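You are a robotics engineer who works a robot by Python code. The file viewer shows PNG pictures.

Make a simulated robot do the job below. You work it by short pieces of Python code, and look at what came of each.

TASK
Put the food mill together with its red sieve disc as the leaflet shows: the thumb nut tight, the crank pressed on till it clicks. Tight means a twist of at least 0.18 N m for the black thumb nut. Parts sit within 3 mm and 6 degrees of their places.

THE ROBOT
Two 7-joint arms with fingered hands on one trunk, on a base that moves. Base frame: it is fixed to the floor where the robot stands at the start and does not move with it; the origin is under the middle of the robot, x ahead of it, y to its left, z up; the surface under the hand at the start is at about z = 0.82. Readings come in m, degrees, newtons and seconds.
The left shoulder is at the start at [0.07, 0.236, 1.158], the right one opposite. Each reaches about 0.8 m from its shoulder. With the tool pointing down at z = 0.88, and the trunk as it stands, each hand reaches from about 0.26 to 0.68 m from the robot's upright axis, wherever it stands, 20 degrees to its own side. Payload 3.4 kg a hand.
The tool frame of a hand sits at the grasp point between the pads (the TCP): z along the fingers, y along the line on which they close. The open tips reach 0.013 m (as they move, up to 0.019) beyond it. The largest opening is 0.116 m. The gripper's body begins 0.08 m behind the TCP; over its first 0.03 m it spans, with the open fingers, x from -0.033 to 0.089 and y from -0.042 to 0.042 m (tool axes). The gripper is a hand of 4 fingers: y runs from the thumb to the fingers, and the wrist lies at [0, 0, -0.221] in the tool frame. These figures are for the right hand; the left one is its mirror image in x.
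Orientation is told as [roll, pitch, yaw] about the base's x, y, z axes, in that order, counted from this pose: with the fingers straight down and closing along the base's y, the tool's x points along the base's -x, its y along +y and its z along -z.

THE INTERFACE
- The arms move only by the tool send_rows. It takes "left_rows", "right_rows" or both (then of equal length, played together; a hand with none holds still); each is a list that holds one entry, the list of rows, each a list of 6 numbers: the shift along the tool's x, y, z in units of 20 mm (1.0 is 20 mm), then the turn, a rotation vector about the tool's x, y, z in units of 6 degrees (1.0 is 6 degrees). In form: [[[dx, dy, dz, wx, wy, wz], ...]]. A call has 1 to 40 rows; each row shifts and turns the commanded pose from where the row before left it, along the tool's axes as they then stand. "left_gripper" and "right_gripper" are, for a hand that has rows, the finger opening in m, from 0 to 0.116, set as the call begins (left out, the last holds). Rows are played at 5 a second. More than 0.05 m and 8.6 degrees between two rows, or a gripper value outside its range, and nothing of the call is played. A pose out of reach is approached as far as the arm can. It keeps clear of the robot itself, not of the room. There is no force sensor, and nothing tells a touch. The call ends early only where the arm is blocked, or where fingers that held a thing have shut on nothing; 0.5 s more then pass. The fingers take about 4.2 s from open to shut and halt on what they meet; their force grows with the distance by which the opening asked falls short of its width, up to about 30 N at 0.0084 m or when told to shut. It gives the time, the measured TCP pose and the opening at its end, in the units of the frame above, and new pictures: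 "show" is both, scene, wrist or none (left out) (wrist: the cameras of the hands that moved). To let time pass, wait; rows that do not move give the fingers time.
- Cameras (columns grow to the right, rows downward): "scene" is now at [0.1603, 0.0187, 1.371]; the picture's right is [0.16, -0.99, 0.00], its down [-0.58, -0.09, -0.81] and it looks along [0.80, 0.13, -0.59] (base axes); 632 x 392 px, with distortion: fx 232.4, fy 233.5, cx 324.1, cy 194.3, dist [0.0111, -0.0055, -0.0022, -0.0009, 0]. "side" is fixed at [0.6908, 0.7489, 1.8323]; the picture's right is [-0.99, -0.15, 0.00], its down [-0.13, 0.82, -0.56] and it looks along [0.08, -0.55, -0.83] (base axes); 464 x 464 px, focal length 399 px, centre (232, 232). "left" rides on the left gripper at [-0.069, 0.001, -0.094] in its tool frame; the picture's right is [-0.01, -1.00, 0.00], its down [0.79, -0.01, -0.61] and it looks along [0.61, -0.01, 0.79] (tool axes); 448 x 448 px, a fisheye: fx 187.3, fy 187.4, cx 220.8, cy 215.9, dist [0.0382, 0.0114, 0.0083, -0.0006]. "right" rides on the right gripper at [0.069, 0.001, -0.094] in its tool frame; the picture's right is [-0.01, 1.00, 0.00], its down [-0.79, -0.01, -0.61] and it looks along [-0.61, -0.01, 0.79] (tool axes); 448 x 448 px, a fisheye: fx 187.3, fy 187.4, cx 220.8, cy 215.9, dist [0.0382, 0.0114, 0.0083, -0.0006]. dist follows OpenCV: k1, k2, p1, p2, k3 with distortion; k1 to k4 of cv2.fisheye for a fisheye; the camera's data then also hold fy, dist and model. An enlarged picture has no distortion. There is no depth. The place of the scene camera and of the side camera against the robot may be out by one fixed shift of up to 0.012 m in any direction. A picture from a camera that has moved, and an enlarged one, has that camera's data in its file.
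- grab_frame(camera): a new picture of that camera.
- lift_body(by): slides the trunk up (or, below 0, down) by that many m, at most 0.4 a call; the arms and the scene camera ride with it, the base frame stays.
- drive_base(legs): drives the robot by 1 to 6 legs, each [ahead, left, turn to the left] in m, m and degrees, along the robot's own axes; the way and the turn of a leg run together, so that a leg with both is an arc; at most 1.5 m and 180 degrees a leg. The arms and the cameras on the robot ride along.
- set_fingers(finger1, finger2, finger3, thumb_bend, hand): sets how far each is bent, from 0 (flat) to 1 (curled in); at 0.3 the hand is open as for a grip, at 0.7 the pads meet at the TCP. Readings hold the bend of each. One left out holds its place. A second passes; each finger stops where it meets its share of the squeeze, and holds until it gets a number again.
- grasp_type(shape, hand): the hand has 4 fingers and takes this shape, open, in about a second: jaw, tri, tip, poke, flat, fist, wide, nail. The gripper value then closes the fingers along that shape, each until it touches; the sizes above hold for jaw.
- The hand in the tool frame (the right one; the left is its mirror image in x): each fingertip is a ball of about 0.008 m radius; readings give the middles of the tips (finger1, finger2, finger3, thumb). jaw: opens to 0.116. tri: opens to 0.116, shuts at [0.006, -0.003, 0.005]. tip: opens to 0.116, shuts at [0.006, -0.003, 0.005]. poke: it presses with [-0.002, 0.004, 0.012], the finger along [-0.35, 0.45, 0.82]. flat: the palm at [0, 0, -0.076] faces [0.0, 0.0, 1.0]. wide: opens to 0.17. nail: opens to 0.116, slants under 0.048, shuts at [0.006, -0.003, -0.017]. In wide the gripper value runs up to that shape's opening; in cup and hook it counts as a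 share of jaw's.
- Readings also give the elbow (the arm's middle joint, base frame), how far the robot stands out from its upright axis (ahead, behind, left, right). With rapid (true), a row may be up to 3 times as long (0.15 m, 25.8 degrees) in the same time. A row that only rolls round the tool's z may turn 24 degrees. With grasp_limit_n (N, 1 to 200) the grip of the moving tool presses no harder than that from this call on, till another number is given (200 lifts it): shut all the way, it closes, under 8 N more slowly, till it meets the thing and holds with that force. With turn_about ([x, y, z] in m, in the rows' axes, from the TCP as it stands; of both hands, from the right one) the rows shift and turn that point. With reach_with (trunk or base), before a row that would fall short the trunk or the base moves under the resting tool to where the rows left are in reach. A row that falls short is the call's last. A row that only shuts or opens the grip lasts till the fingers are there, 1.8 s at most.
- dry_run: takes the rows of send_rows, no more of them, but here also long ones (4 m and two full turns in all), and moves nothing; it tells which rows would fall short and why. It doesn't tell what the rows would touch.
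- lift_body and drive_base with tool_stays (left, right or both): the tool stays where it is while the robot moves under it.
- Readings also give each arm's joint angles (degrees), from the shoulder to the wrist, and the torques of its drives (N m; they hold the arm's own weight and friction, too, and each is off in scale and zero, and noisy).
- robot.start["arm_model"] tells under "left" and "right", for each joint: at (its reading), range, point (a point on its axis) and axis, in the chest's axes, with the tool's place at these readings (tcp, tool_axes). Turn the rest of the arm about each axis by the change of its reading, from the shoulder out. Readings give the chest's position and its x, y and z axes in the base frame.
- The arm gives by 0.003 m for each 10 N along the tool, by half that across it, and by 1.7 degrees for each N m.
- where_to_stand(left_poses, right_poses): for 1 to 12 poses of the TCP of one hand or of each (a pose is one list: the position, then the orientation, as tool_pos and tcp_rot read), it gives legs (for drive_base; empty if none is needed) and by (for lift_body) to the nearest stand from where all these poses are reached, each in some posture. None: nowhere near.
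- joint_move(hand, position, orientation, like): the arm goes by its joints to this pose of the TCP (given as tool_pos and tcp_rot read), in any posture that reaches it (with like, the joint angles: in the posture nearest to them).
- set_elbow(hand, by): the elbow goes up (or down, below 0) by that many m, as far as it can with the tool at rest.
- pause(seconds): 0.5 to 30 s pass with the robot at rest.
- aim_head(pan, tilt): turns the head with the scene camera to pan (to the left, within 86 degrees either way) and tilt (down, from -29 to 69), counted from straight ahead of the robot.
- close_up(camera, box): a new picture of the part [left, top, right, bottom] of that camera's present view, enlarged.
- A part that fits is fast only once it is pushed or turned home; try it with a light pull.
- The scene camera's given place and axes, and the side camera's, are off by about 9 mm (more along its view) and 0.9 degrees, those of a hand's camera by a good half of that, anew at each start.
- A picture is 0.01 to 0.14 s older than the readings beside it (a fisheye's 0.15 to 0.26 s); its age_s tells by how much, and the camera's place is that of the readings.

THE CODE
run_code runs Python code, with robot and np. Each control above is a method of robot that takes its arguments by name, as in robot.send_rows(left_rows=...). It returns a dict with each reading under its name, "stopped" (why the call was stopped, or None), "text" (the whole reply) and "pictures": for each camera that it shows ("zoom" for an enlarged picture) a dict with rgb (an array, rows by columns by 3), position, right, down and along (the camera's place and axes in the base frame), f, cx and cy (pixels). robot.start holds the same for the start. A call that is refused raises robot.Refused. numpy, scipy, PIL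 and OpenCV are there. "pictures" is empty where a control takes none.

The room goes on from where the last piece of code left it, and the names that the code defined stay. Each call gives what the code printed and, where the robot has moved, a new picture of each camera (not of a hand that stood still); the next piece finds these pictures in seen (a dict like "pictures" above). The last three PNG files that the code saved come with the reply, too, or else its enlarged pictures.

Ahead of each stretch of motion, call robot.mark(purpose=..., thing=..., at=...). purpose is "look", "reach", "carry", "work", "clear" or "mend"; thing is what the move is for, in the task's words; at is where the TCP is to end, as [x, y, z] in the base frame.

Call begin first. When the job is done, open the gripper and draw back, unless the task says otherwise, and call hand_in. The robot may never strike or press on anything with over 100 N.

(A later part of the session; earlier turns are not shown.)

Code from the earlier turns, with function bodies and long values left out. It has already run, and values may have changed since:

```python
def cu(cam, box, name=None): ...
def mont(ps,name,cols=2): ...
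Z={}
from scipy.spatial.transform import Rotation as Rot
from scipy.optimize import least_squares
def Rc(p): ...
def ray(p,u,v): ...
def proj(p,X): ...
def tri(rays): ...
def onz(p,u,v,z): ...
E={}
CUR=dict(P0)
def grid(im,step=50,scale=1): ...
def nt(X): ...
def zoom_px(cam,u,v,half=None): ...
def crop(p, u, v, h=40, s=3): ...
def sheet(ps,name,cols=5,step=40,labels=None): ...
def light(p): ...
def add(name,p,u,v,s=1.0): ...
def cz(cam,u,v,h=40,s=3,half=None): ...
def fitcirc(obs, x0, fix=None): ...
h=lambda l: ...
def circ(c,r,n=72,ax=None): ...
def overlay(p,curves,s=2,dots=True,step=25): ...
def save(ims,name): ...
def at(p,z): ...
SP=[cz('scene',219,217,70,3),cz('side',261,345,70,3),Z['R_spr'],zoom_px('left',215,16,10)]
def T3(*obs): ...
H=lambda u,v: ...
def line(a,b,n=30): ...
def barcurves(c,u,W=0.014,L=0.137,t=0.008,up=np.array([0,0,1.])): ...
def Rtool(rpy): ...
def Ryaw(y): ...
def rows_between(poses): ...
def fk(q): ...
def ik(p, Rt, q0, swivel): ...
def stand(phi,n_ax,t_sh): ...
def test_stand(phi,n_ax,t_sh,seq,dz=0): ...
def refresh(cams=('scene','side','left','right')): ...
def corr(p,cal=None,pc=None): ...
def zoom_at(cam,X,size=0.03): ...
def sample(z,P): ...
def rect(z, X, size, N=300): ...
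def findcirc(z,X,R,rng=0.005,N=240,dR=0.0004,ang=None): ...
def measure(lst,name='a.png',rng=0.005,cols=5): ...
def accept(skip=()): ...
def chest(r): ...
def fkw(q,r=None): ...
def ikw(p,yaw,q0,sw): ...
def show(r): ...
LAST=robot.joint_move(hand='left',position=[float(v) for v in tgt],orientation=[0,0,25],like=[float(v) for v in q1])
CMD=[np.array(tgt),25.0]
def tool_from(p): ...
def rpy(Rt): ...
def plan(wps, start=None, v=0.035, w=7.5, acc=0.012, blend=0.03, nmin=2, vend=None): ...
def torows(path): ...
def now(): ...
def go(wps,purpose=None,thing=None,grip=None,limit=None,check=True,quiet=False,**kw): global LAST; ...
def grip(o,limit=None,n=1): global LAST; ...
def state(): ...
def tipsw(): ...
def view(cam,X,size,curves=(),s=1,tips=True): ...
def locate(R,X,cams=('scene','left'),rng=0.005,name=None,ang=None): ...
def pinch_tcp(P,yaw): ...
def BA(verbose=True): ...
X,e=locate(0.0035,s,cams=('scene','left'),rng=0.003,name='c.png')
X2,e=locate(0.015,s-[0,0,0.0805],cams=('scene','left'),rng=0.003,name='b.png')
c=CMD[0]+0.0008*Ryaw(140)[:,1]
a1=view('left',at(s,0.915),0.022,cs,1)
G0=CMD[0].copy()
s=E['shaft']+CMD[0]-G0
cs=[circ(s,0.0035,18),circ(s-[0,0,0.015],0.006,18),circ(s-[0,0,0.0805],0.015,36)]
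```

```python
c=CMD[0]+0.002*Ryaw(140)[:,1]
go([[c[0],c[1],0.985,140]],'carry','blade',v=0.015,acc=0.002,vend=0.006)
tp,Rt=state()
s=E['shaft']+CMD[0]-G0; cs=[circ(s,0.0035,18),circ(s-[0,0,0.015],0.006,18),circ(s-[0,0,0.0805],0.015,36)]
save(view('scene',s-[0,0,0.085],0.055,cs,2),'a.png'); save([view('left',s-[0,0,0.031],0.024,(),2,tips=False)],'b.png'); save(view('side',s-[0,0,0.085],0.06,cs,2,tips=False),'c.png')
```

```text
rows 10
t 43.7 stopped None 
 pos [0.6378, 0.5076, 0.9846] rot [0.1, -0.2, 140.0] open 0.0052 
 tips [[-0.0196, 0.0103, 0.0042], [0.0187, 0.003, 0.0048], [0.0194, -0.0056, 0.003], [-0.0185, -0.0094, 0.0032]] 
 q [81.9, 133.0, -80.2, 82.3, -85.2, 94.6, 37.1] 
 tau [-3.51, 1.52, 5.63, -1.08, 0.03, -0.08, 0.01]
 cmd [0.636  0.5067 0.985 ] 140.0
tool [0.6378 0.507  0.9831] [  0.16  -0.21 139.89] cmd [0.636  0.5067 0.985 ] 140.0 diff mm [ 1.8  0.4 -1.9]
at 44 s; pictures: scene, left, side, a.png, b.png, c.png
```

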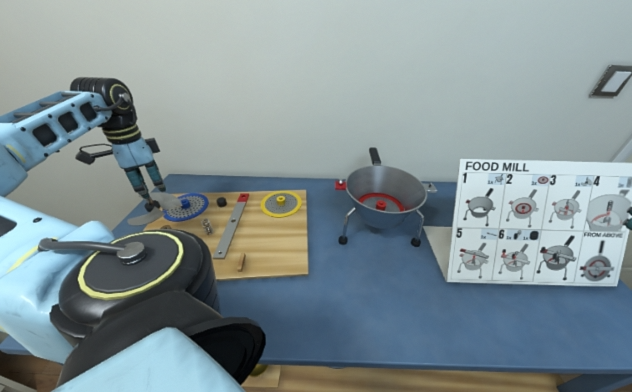

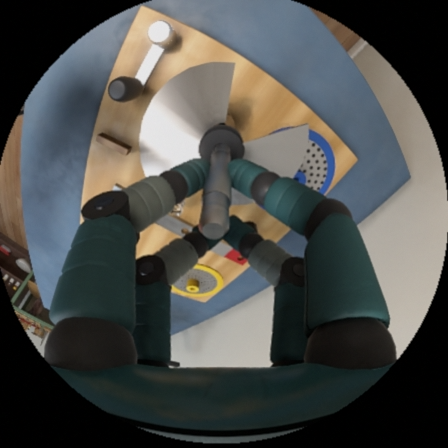

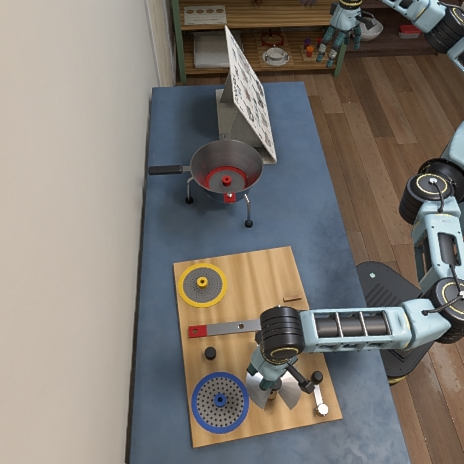

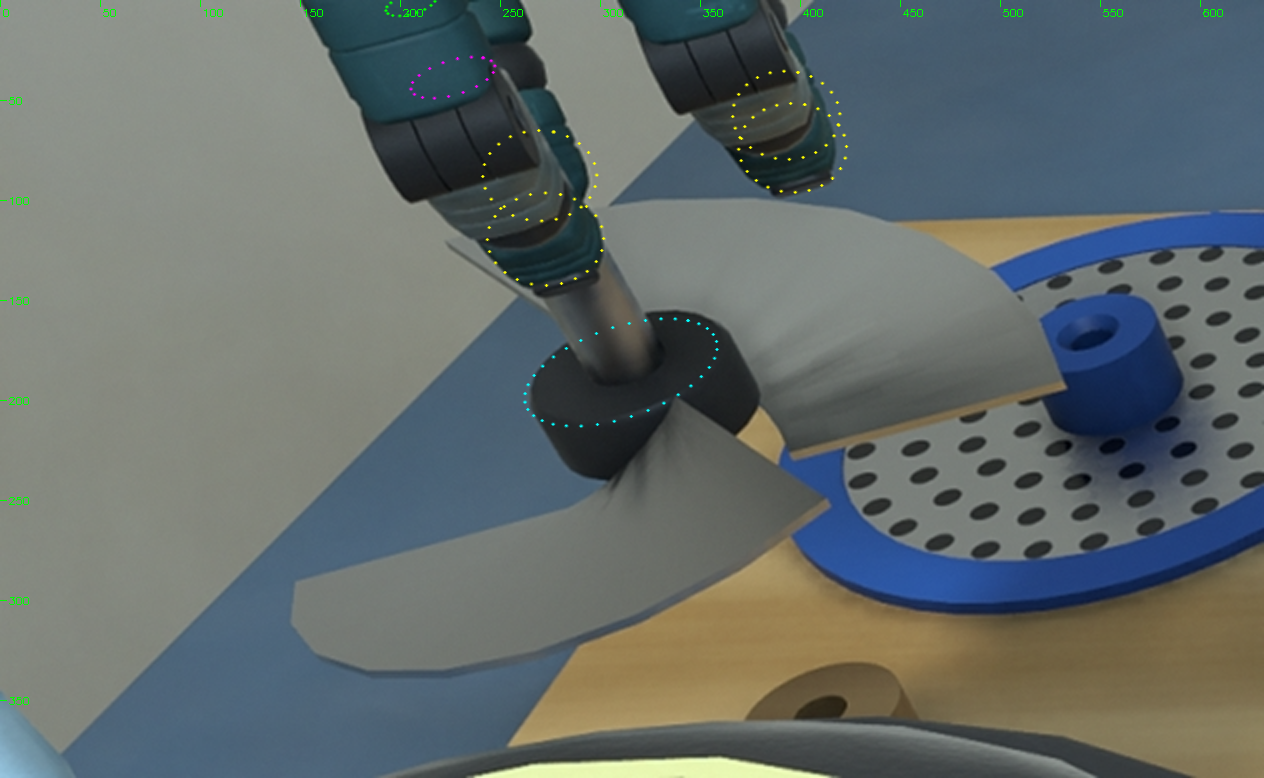

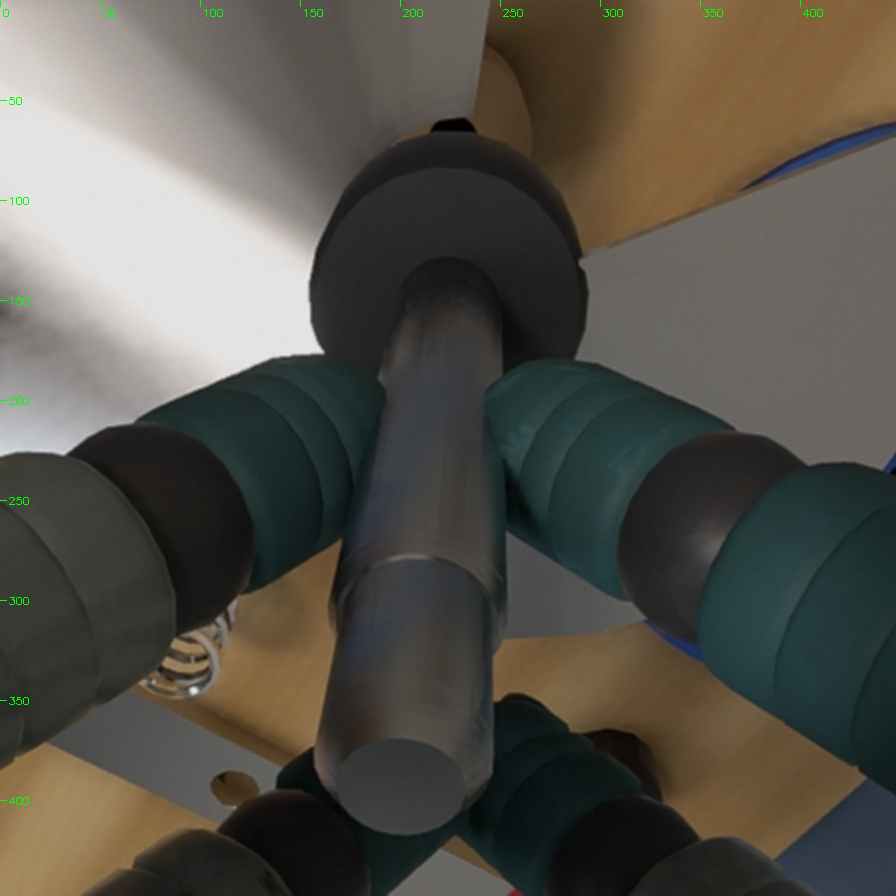

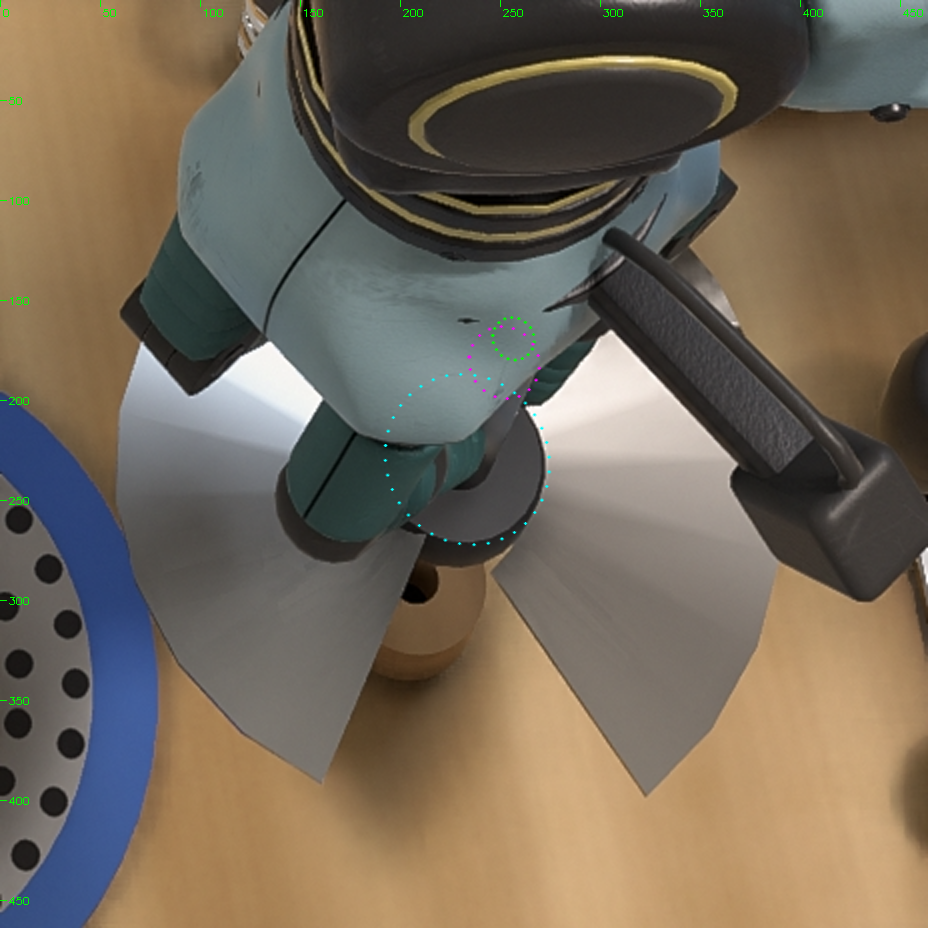

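```python
pol=lambda r,a,z:np.array([r*np.cos(np.radians(a)),r*np.sin(np.radians(a)),z])
BM=dict(A=pol(0.062,0,-0.0283),B=pol(0.062,120,0.0005),C=pol(0.062,300,0.0005),D=pol(0.062,180,-0.0283),hub=np.zeros(3),top=np.array([0,0,0.0807]))
def fitpose(model,obs,x0):
    R_=[(model[n],p['cam'],*ray(corr(p),*uv)) for n,p,uv in obs]
    def pose(x): return x[:3],(Rot.from_rotvec([x[3],x[4],0],degrees=True)*Rot.from_euler('z',x[5],degrees=True)).as_matrix()
    def res(x):
        t,R=pose(x); r=[]
        for m,c,o,d in R_: r+=list(np.cross(t+R@m-o-(x[6:9] if c=='left' else 0),d)/0.0003)
        return np.r_[r,x[6:9]/0.001]
    S=least_squares(res,np.r_[x0,0,0,0],x_scale=[.001]*3+[1]*3+[.001]*3)
    print('fit',S.x[:3],np.round(S.x[3:6],2),'leftoff',np.round(S.x[6:]*1000,1),'res',np.round(np.linalg.norm(S.fun[:-3].reshape(-1,3),axis=1)*.3,2))
    return pose(S.x)
vs,vd,vl=Z['v_scene'],Z['v_side'],Z['v_left']
obs=[('A',vs,H(1063,381)),('B',vs,H(446,241)),('C',vs,H(827,497)),('D',vs,H(295,581)),('B',vd,H(322,784)),('D',vd,H(646,796)),('top',vl,H(402,786)),('hub',vl,H(448,295)),('hub',vs,H(626,366))]
t,R=fitpose(BM,obs,np.r_[s-[0,0,0.0805],0,0,-45])
Rt=Ryaw(140); print('axis world',R[:,2],'in tool',Rt.T@R[:,2],Rt.T@(t-CMD[0]))
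BL_t=Rt.T@(t-CMD[0]); BL_R=Rt.T@R
```

```text
fit [0.6232 0.5206 0.9424] [  1.37  -0.94 -47.49] leftoff [ 1.1  0.6 -1.4] res [0.25 0.4  0.13 0.15 0.23 0.08 0.3  0.28 0.37]
axis world [-0.0163 -0.0239  0.9996] in tool [ 0.0028  0.0288 -0.9996] [-0.0188 -0.0025  0.0426]
at 44 s; pictures: none, as the robot has not moved
```

```python
if len(CMD)<3: CMD.append(np.zeros(2))
def Rof(x): return Ryaw(x[3])@Rot.from_rotvec([x[4],x[5],0],degrees=True).as_matrix()
def Rcmd(): return Rof(np.r_[CMD[0],CMD[1],CMD[2]])
def plan(wps,start=None,v=0.035,w=7.5,acc=0.012,blend=0.03,nmin=2,vend=None):
    P=[np.r_[CMD[0],CMD[1],CMD[2]] if start is None else np.array(start,float)]
    for x in wps: P.append(np.r_[np.array(x,float),P[-1][len(x):]])
    P=np.array(P); dense=[P[0]]
    for i in range(1,len(P)):
        if i<len(P)-1:
            la=np.linalg.norm((P[i]-P[i-1])[:3]); lb=np.linalg.norm((P[i+1]-P[i])[:3])
            b=blend[i-1] if isinstance(blend,(list,tuple)) else blend
            fa=min(b/max(la,1e-6),0.5 if i>1 else 0.8); fb=min(b/max(lb,1e-6),0.5 if i<len(P)-2 else 0.8)
            A=P[i]+(P[i-1]-P[i])*fa; B=P[i]+(P[i+1]-P[i])*fb
            dense+=list(np.linspace(dense[-1],A,60)[1:])
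            dense+=[(1-t)**2*A+2*t*(1-t)*P[i]+t*t*B for t in np.linspace(0,1,40)[1:]]
        else: dense+=list(np.linspace(dense[-1],P[i],60)[1:])
    D=np.array(dense); d=np.diff(D,axis=0)
    ds=np.maximum(np.linalg.norm(d[:,:3],axis=1),np.linalg.norm(d[:,3:],axis=1)*v/w)+1e-9; S=np.r_[0,np.cumsum(ds)]; L=S[-1]
    sm=np.linspace(0,L,600); mid=(sm[1:]+sm[:-1])/2
    vel=np.minimum(v,np.minimum(np.sqrt(2*acc*mid),np.sqrt(2*(vend or acc)*(L-mid)))); T=np.r_[0,np.cumsum(np.diff(sm)/vel)]
    n=max(int(np.ceil(T[-1])),nmin); ss=np.interp(np.linspace(0,T[-1],n+1),T,sm)
    return np.stack([np.interp(ss,S,D[:,k]) for k in range(6)],1)
def torows(path): return rows_between([(x[:3],Rof(x)) for x in path])
def play(path,purpose=None,thing=None,grip=None,limit=None,check=True,quiet=False):
    global LAST
    rows=torows(path); assert len(rows)<=40,len(rows)
    if check:
        t=robot.dry_run(left_rows=[rows])['text']
        if not t.startswith('every row'): raise RuntimeError(t)
    if purpose: robot.mark(purpose=purpose,thing=thing,at=[float(x) for x in path[-1][:3]])
    a={}
    if grip is not None: a['left_gripper']=float(grip)
    if limit is not None: a['grasp_limit_n']=limit
    LAST=robot.send_rows(left_rows=[rows],**a)
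    CMD[0]=path[-1][:3].copy(); CMD[1]=path[-1][3]; CMD[2]=path[-1][4:].copy()
    if not quiet or LAST['stopped']: print('rows',len(rows)); show(LAST); print(' cmd',CMD[0],round(CMD[1],1),CMD[2])
    if LAST['stopped']: raise RuntimeError(LAST['stopped'])
    return LAST
def go(wps,purpose=None,thing=None,grip=None,limit=None,check=True,quiet=False,**kw):
    return play(plan(wps,**kw),purpose,thing,grip,limit,check,quiet)
def decomp(Rt,yaw0):
    S=least_squares(lambda x:Rot.from_matrix(Rof(np.r_[0,0,0,x]).T@Rt).as_rotvec(),[yaw0,0,0]); return S.x
LUG=np.degrees(np.arctan2(*(E['stud']-E['pin'])[1::-1])); print(LUG)
Rg=Rot.from_euler('z',LUG-180,degrees=True).as_matrix()@BL_R.T; o3=decomp(Rg,110)
pg=E['dh']+[0,0,0.0143]-Rg@BL_t; print(o3,pg)
go([[0.67,0.33,1.095,132],[pg[0],pg[1],1.10,*o3],[pg[0],pg[1],pg[2]+0.024]],'carry','blade',v=0.032,acc=0.007,blend=[0.08,0.03],vend=0.005)
tp,Rt=state()
def bladecurves(t,R):
    ax=R[:,2]
    return [np.array([t+R@BM[k] for k in 'ABCD']),circ(t,0.015,36,ax),circ(t+ax*0.0807,0.0035,16,ax),circ(E['dh'],0.014,36)]
t=CMD[0]+Rcmd()@BL_t; R=Rcmd()@BL_R; cs=bladecurves(t,R)
save(view('scene',t+[0,0,0.02],0.06,cs,2,tips=False),'a.png'); save([view('left',t+[0,0,0.045],0.026,cs,2,tips=False)],'b.png'); save(view('side',t+[0,0,0.01],0.055,cs,2,tips=False),'c.png')
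```

```text
103.13670708807837
[110.6253  -1.6486   0.162 ] [ 0.8282 -0.0789  0.9723]
rows 29
t 49.9 stopped None 
 pos [0.8294, -0.077, 0.9953] rot [2.1, 0.0, 110.7] open 0.0056 
 tips [[-0.0196, 0.0103, 0.0042], [0.0187, 0.003, 0.0048], [0.0194, -0.0056, 0.003], [-0.0178, -0.0102, 0.0033]] 
 q [-62.8, 142.3, 48.1, 56.9, -57.1, 83.3, 66.9] 
 tau [11.2, 3.76, 3.97, -3.42, 0.1, -0.15, 0.0]
 cmd [ 0.8282 -0.0789  0.9963] 110.6 [-1.6486  0.162 ]
tool [ 0.8303 -0.0784  0.9943] [  1.9    0.04 110.53] cmd [ 0.8282 -0.0789  0.9963] 110.63 diff mm [ 2.1  0.4 -2. ]
at 50 s; pictures: scene, left, side, a.png, b.png, c.png
```

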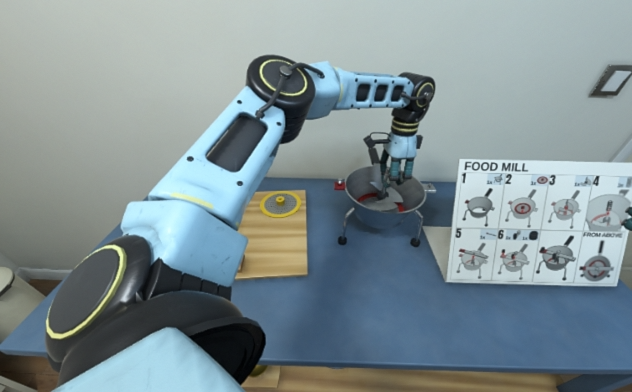

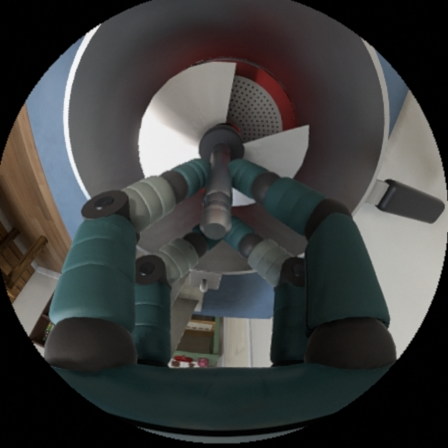

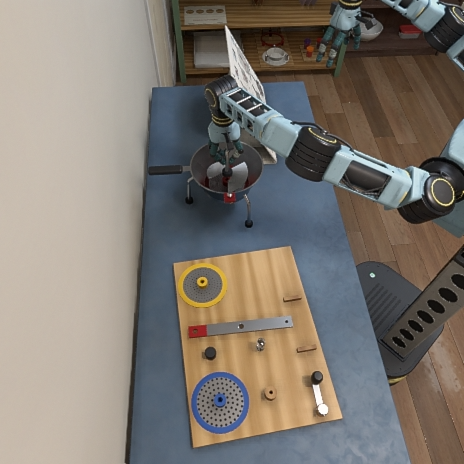

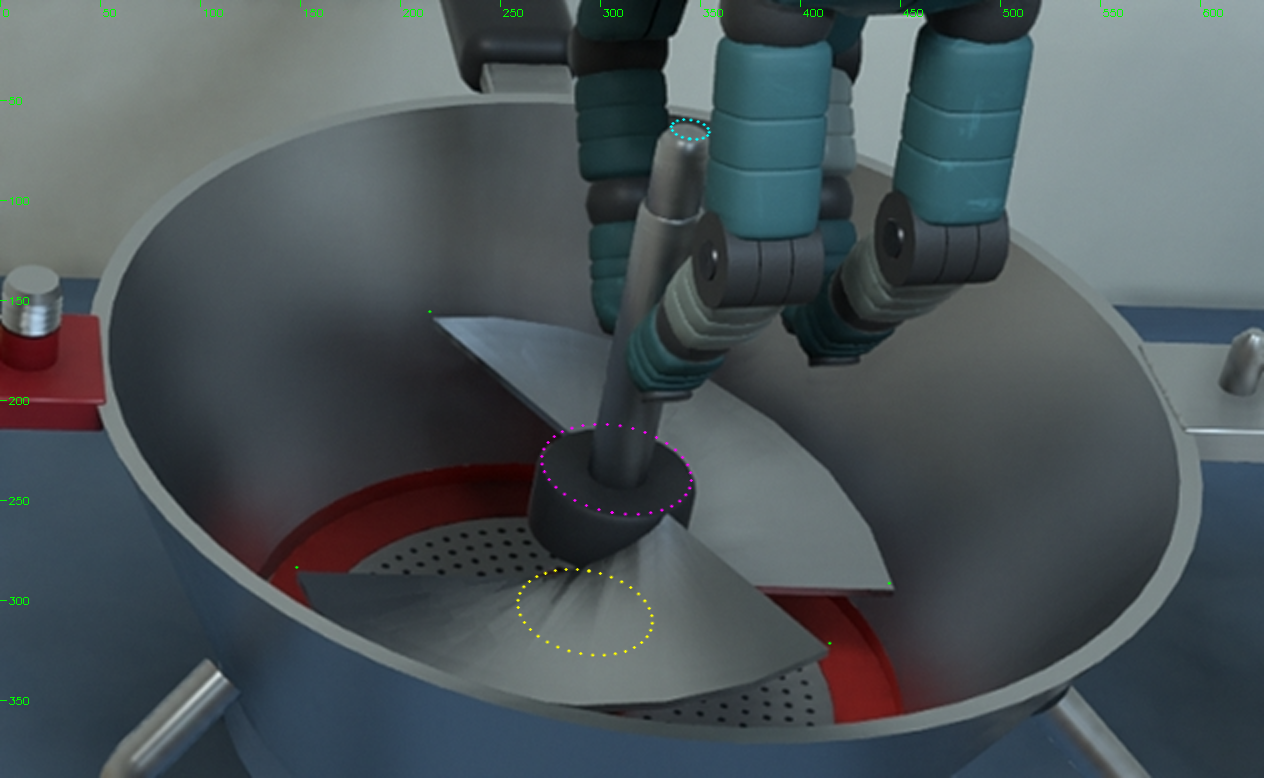

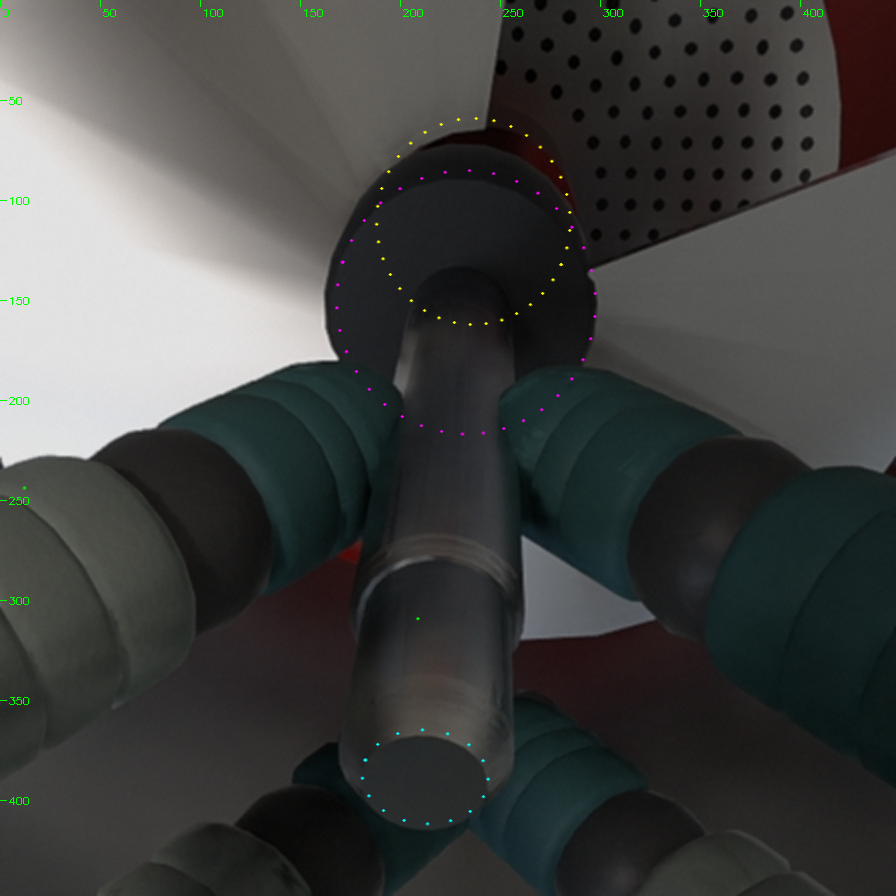

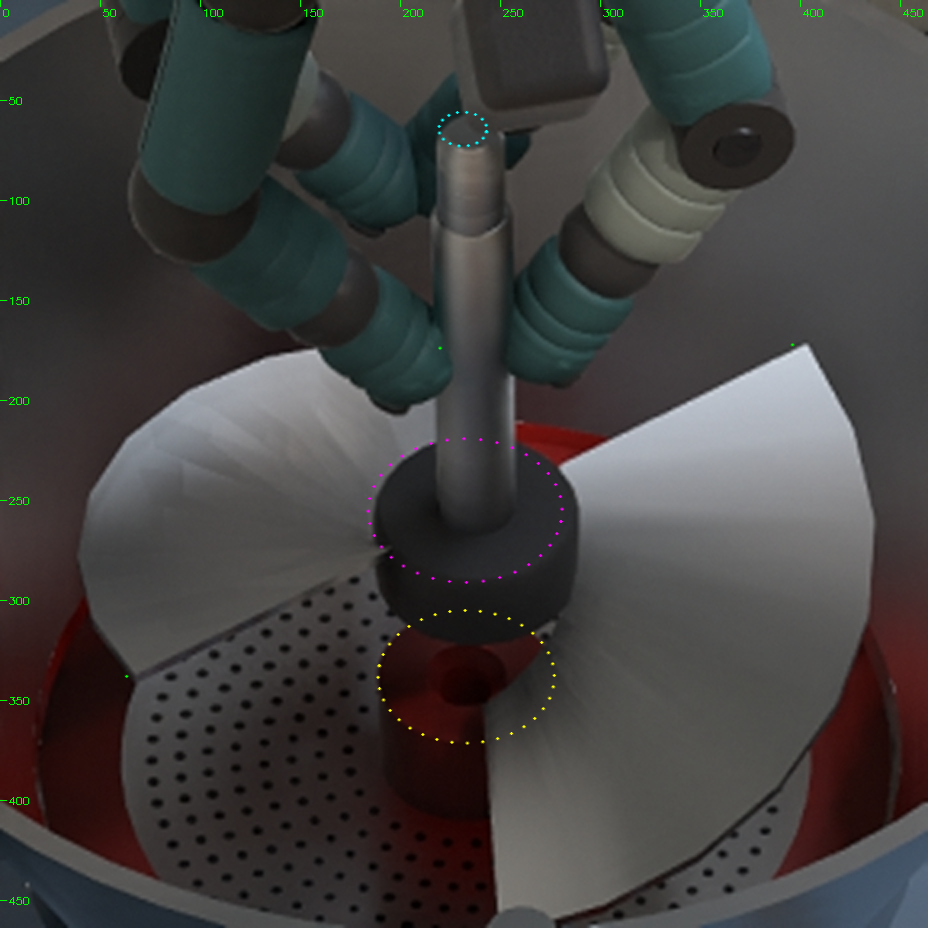

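```python
vs,vd,vl=Z['v_scene'],Z['v_side'],Z['v_left']
obs=[('A',vs,H(893,589)),('B',vs,H(433,317)),('C',vs,H(829,649)),('D',vs,H(297,573)),('B',vd,H(135,678)),('C',vd,H(807,343)),('top',vl,H(425,782)),('hub',vl,H(460,307)),('hub',vs,H(617,474)),('hub',vd,H(477,511)),('top',vd,H(469,131))]
t,R=fitpose(BM,obs,np.r_[t,0,0,-77])
Y,_=locate(0.0064,E['dh'],cams=('side',),rng=0.003,name='c.png'); print('hole side',Y,E['dh'],'pin tip',t-R[:,2]*0.026)
z=zoom_at('side',E['dh']+[0,0,0.01],0.02); im=z['rgb'].astype(float); z['rgb']=np.clip(255*(im/110)**0.8,0,255).astype(np.uint8)
save(overlay(z,[circ(E['dh'],0.014,36),circ(E['dh'],0.0064,20),circ(t,0.0155,36)],2),'a.png')
print(CUR['side']['position'],CUR['side']['along'])
```

```text
fit [ 0.8211 -0.0613  0.9535] [ -0.4    0.46 -77.47] leftoff [-0.9 -0.6 -1.1] res [0.25 0.29 0.27 0.09 0.3  0.25 0.24 0.24 0.08 0.22 0.09]
   side [ 0.8228 -0.061   0.9153] 6.4
hole side [ 0.8228 -0.061   0.9153] [ 0.8228 -0.061   0.9153] pin tip [ 0.8209 -0.0615  0.9275]
[0.6908 0.7489 1.8323] [ 0.0846 -0.5513 -0.83  ]
at 50 s; pictures: c.png, a.png
```

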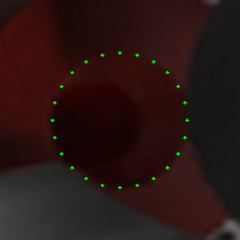

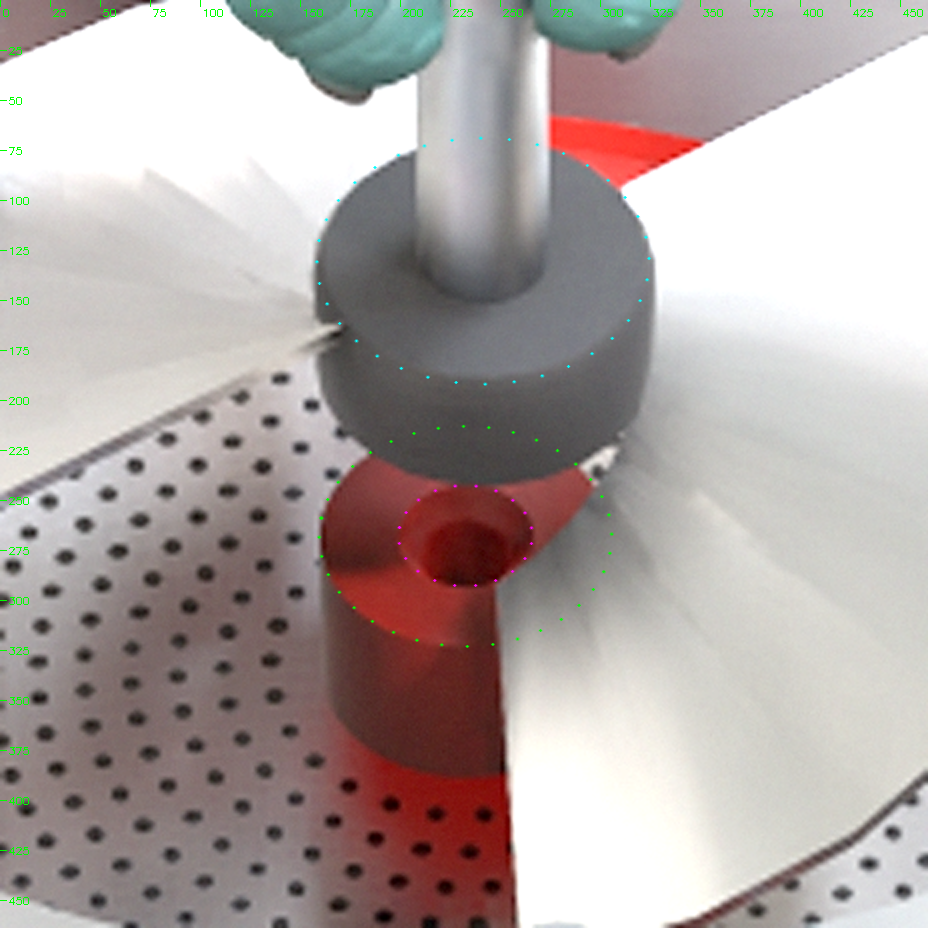

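```python
c=CMD[0]+[0.0018,0.0004,0]
go([[c[0],c[1],c[2]-0.006],[c[0],c[1],c[2]-0.0255]],'carry','blade',v=0.005,acc=0.002,blend=0.002)
tp,Rt=state()
t=E['dh']+[0,0,0.0143]; cs=bladecurves(t,R)
save(view('scene',t+[0,0,0.03],0.06,cs,2,tips=False),'a.png'); save(view('side',t+[0,0,0.015],0.055,cs,2,tips=False),'c.png')
def bright(z,top=120):
    z=dict(z); z['rgb']=np.clip(255*(z['rgb'].astype(float)/top)**0.8,0,255).astype(np.uint8); return z
save(overlay(bright(zoom_at('side',E['dh']+[0,0,0.005],0.02)),[circ(E['dh'],0.014,36),circ(t,0.0155,36)],2),'b.png')
```

```text
rows 8
t 51.8 stopped None 
 pos [0.8308, -0.0782, 0.97] rot [1.9, -0.1, 110.8] open 0.0057 
 tips [[-0.0196, 0.0103, 0.0042], [0.0187, 0.003, 0.0048], [0.0194, -0.0056, 0.003], [-0.0178, -0.0102, 0.0033]] 
 q [-65.3, 142.5, 47.3, 56.8, -56.9, 80.4, 66.6] 
 tau [10.06, 2.45, 3.19, -2.78, 0.08, -0.26, 0.0]
 cmd [ 0.83   -0.0785  0.9708] 110.6 [-1.6486  0.162 ]
tool [ 0.8305 -0.0783  0.969 ] [  2.01   0.07 110.57] cmd [ 0.83   -0.0785  0.9708] 110.63 diff mm [ 0.5  0.2 -1.8]
at 52 s; pictures: scene, left, side, a.png, c.png, b.png
```

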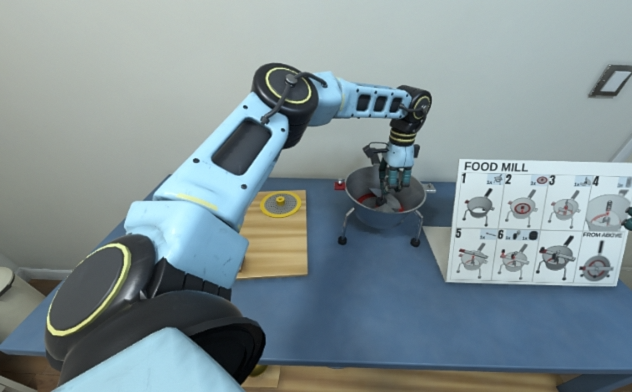

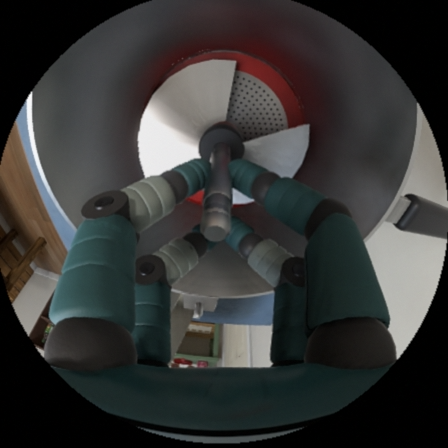

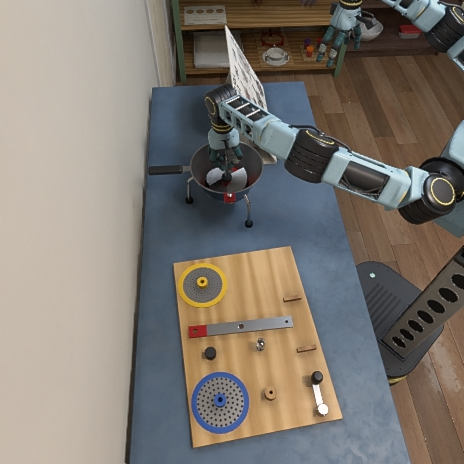

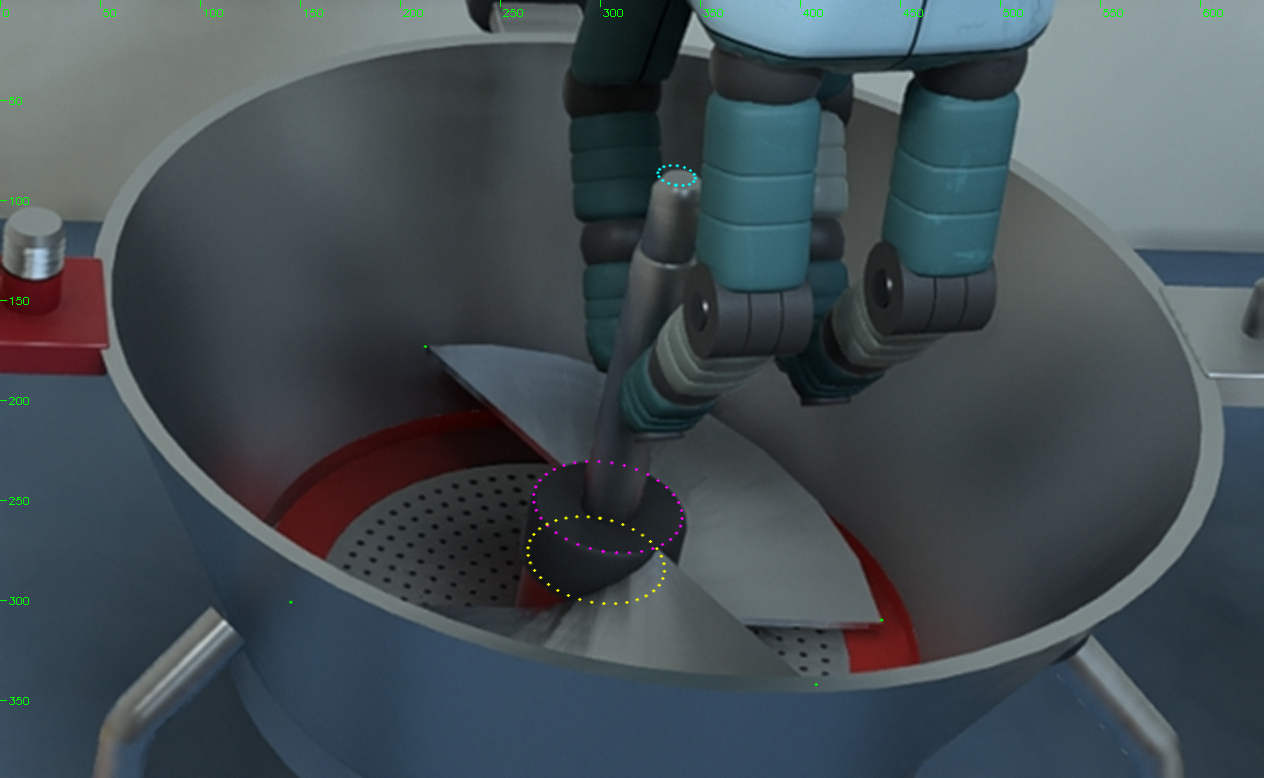

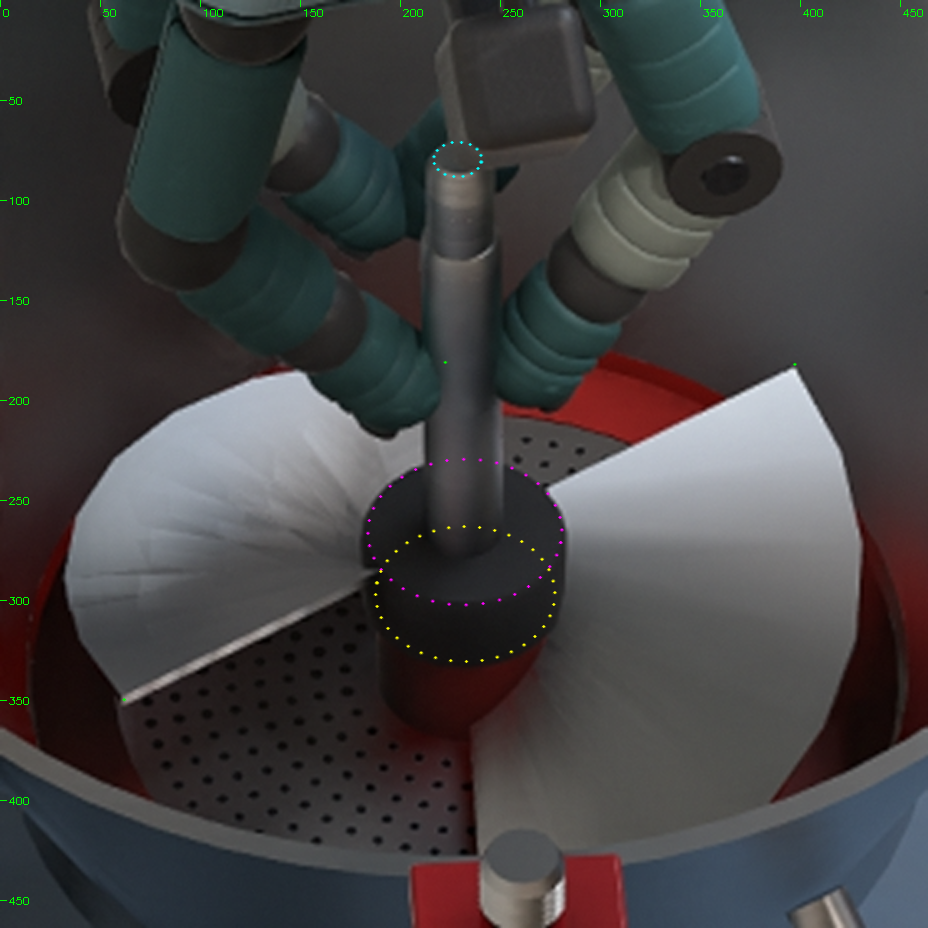

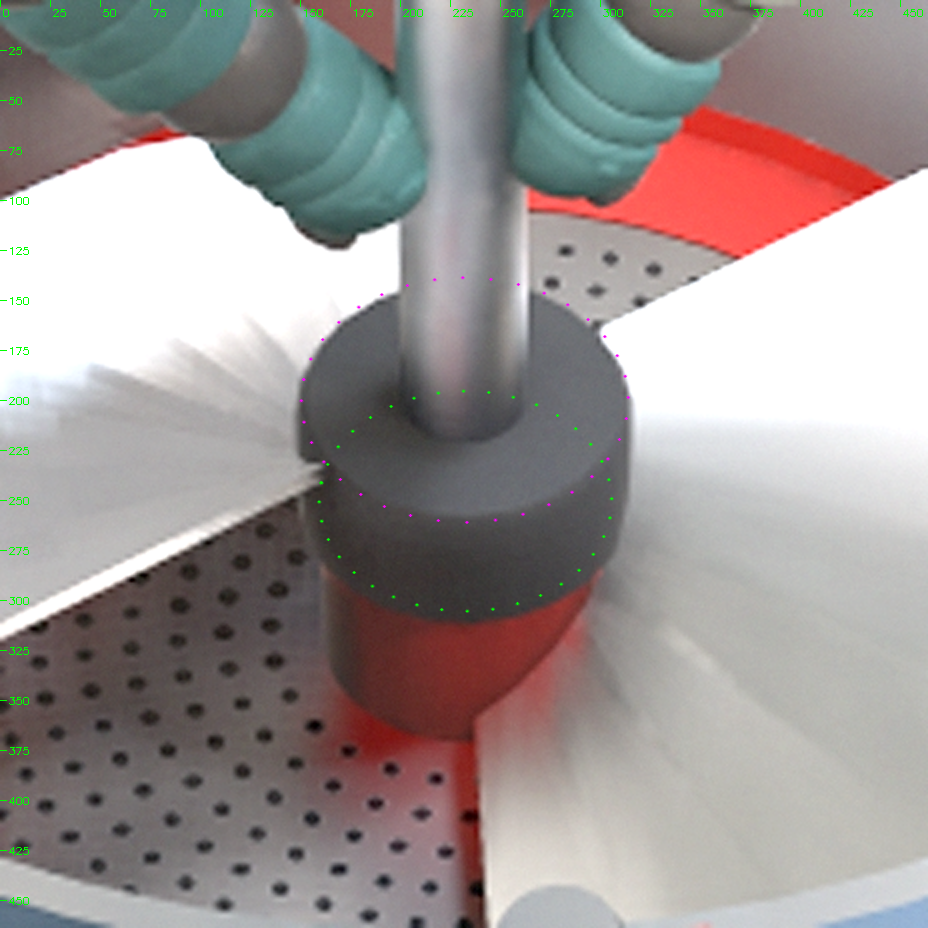

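```python
sc,_=fitcirc([(SP[1],[(138,150),(289,150),(212,77)]),(SP[3],[(168,160),(278,165),(225,63),(222,263)]),(SP[0],[(205,88),(259,112)])],[.67,.41,.87,.01]); print(sc)
E['spr']=sc[:3]
robot.mark(purpose='clear',thing='blade',at=[float(v) for v in CMD[0]])
grip(0.036)
g=pinch_tcp(E['spr'],125)
go([[CMD[0][0],CMD[0][1],1.06,110.6,0,0],[g[0],g[1],1.0,125],[g[0],g[1],0.888]],'reach','spring',v=0.04,acc=0.01,blend=[0.03,0.06],vend=0.005)
tp,Rt=state()
sp=E['spr']; cs=[circ(sp,0.010,24),circ(at(sp,0.829),0.010,24)]
save(view('scene',at(sp,0.865),0.035,cs,2),'a.png'); save(view('left',at(sp,0.87),0.026,cs,2),'b.png')
E['top']=E['dh']+[0,0,0.095]
X,e=locate(0.0035,E['top'],cams=('scene','side'),rng=0.005,name='c.png'); print(X,e,X-E['top'])
```

```text
[0.6601 0.4128 0.8736 0.0101]
t 52.9 stopped None 
 pos [0.831, -0.08, 0.9688] rot [2.0, 0.0, 110.7] open 0.0358 
 tips [[-0.0191, 0.0269, 0.0051], [0.0191, 0.0249, 0.004], [0.019, -0.0254, 0.0046], [-0.0181, -0.0255, 0.0045]] 
 q [-65.3, 142.4, 47.3, 57.0, -56.9, 80.3, 66.6] 
 tau [10.66, 2.82, 3.69, -3.24, 0.08, -0.14, -0.02]
rows 23
t 58.1 stopped None 
 pos [0.6718, 0.3983, 0.888] rot [0.3, -0.3, 125.0] open 0.0356 
 tips [[-0.0186, 0.0273, 0.0039], [0.0197, 0.0258, 0.0042], [0.0193, -0.0266, 0.0047], [-0.0181, -0.0255, 0.0045]] 
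 q [-56.5, 47.0, 74.1, 99.4, -110.9, 102.9, 39.3] 
 tau [-0.9, 8.09, 4.71, 1.62, -0.04, -0.19, 0.03]
 cmd [0.6711 0.397  0.888 ] 125.0 [0. 0.]
tool [0.6712 0.3976 0.8872] [  0.29  -0.25 124.79] cmd [0.6711 0.397  0.888 ] 125.0 diff mm [ 0.1  0.5 -0.8]
   scene [ 0.8216 -0.0612  1.0103] 3.5
   side [ 0.8228 -0.0606  1.0103] 3.5
[ 0.8229 -0.0613  1.0095] [0.0, 0.0] [ 0.0001 -0.0004 -0.0008]
at 58 s; pictures: scene, left, side, a.png, b.png, c.png
```

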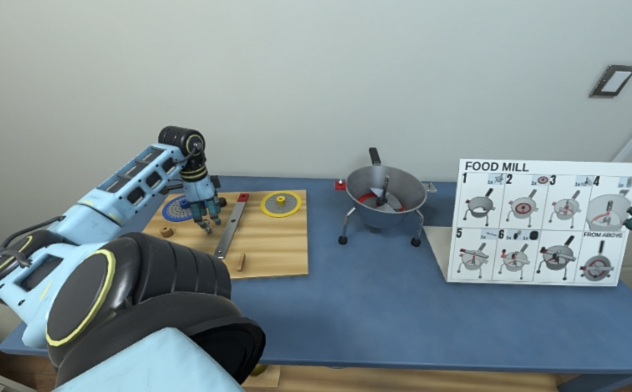

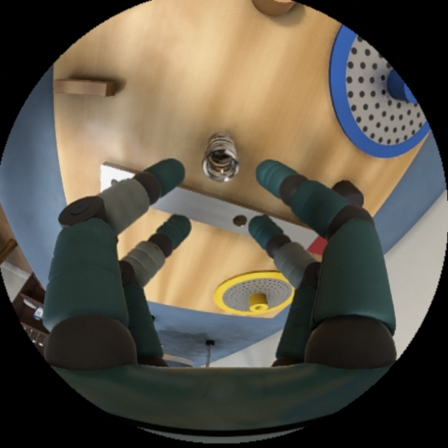

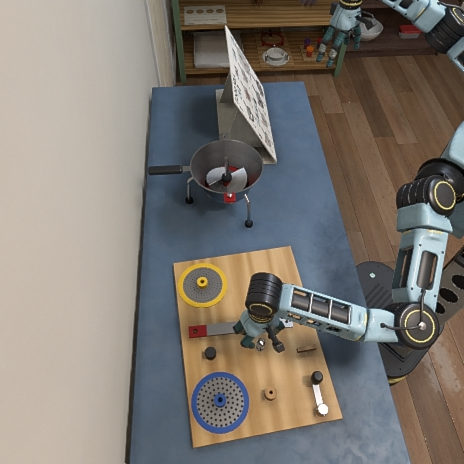

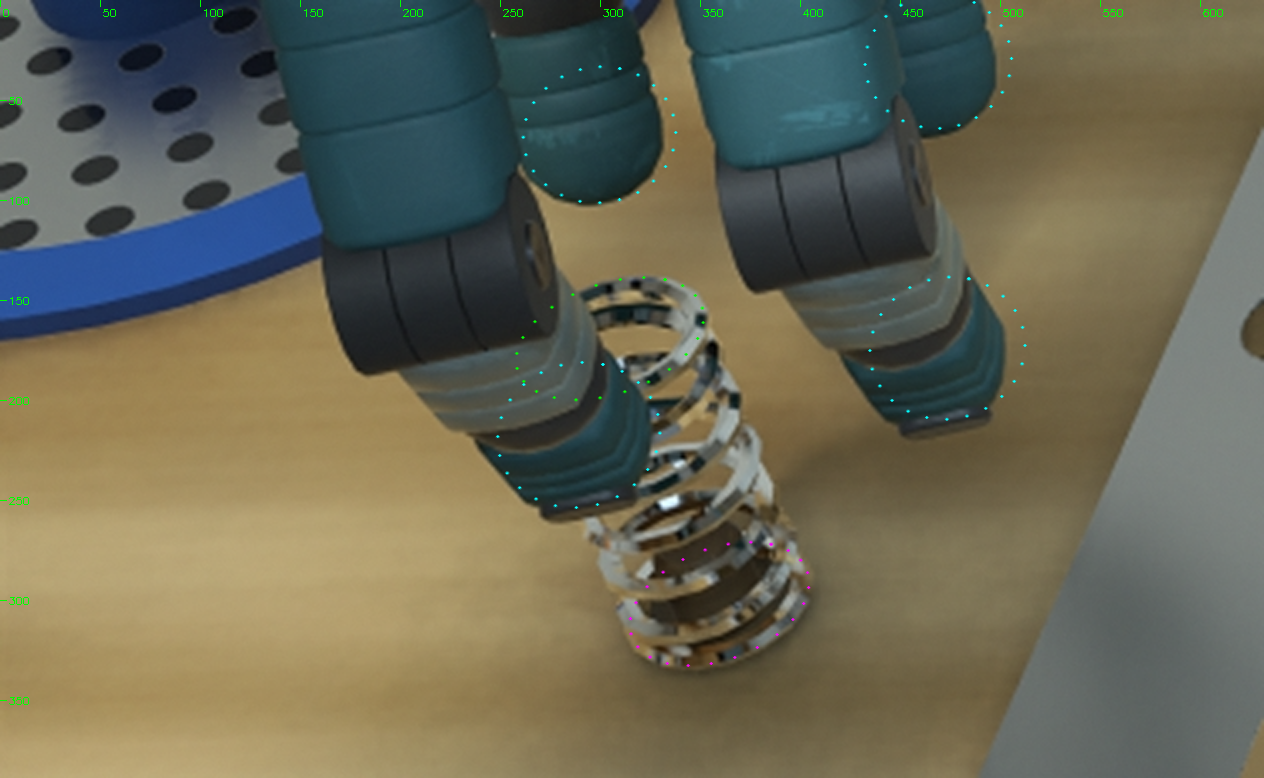

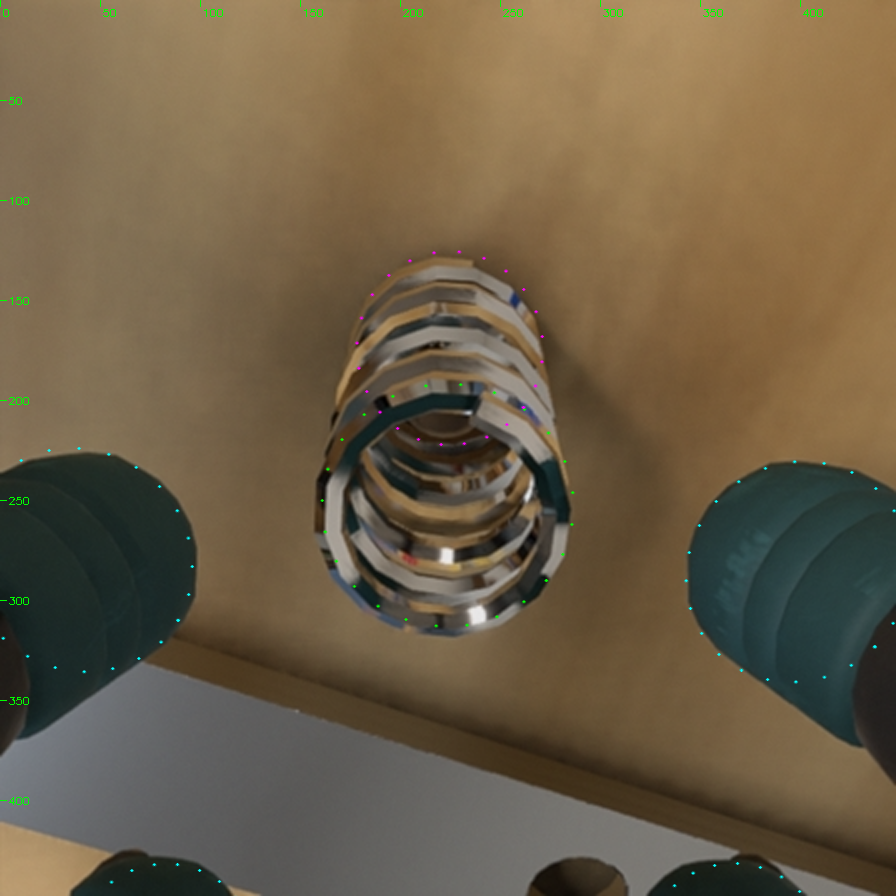

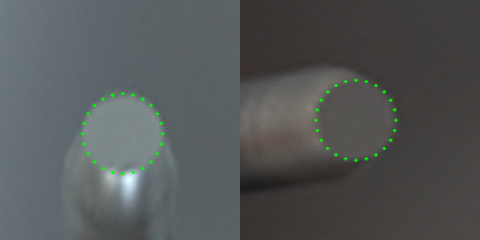

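```python
E['top']=X
c=CMD[0]+0.001*Rcmd()[:,0]-0.0005*Rcmd()[:,1]
go([[c[0],c[1],0.866]],'reach','spring',acc=0.006,quiet=True)
grip(0.0)
tp,Rt=state(); a1=view('left',at(sp,0.865),0.022,cs,1,tips=False)
G0=CMD[0].copy()
go([[c[0],c[1],0.90]],'carry','spring',v=0.012,acc=0.003,vend=0.006)
tp,Rt=state()
sp=E['spr']+CMD[0]-G0; cs=[circ(sp,0.010,24),circ(sp-[0,0,0.045],0.010,24)]
save(view('scene',sp-[0,0,0.02],0.035,cs,2,tips=False),'a.png'); save([a1,view('left',sp-[0,0,0.009],0.022,cs,1,tips=False)],'b.png')
```

```text
t 61.6 stopped None 
 pos [0.6709, 0.3986, 0.8664] rot [0.3, -0.3, 125.0] open 0.0107 
 tips [[-0.019, 0.0167, 0.0043], [0.0189, 0.0056, 0.0036], [0.0192, -0.003, 0.0038], [-0.0178, -0.0118, 0.0034]] 
 q [-55.9, 46.4, 70.5, 98.3, -112.0, 99.5, 39.0] 
 tau [-1.23, 8.85, 5.02, 1.4, 0.02, -0.15, 0.0]
tool [0.6711 0.3978 0.864 ] [  0.33  -0.31 124.78] cmd [0.6721 0.3965 0.866 ] 125.0 diff mm [-0.9  1.3 -2. ]
rows 6
t 63.3 stopped None 
 pos [0.6719, 0.3967, 0.9002] rot [0.3, -0.3, 125.0] open 0.0107 
 tips [[-0.019, 0.0167, 0.0043], [0.0189, 0.0056, 0.0036], [0.0192, -0.003, 0.0038], [-0.0178, -0.0118, 0.0034]] 
 q [-56.5, 47.6, 75.6, 99.6, -110.4, 104.5, 39.6] 
 tau [-1.28, 9.34, 5.04, 1.08, 0.02, -0.08, 0.0]
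 cmd [0.6721 0.3965 0.9   ] 125.0 [0. 0.]
tool [0.6714 0.3967 0.8984] [  0.29  -0.33 124.91] cmd [0.6721 0.3965 0.9   ] 125.0 diff mm [-0.6  0.1 -1.6]
at 63 s; pictures: scene, left, side, a.png, b.png
```

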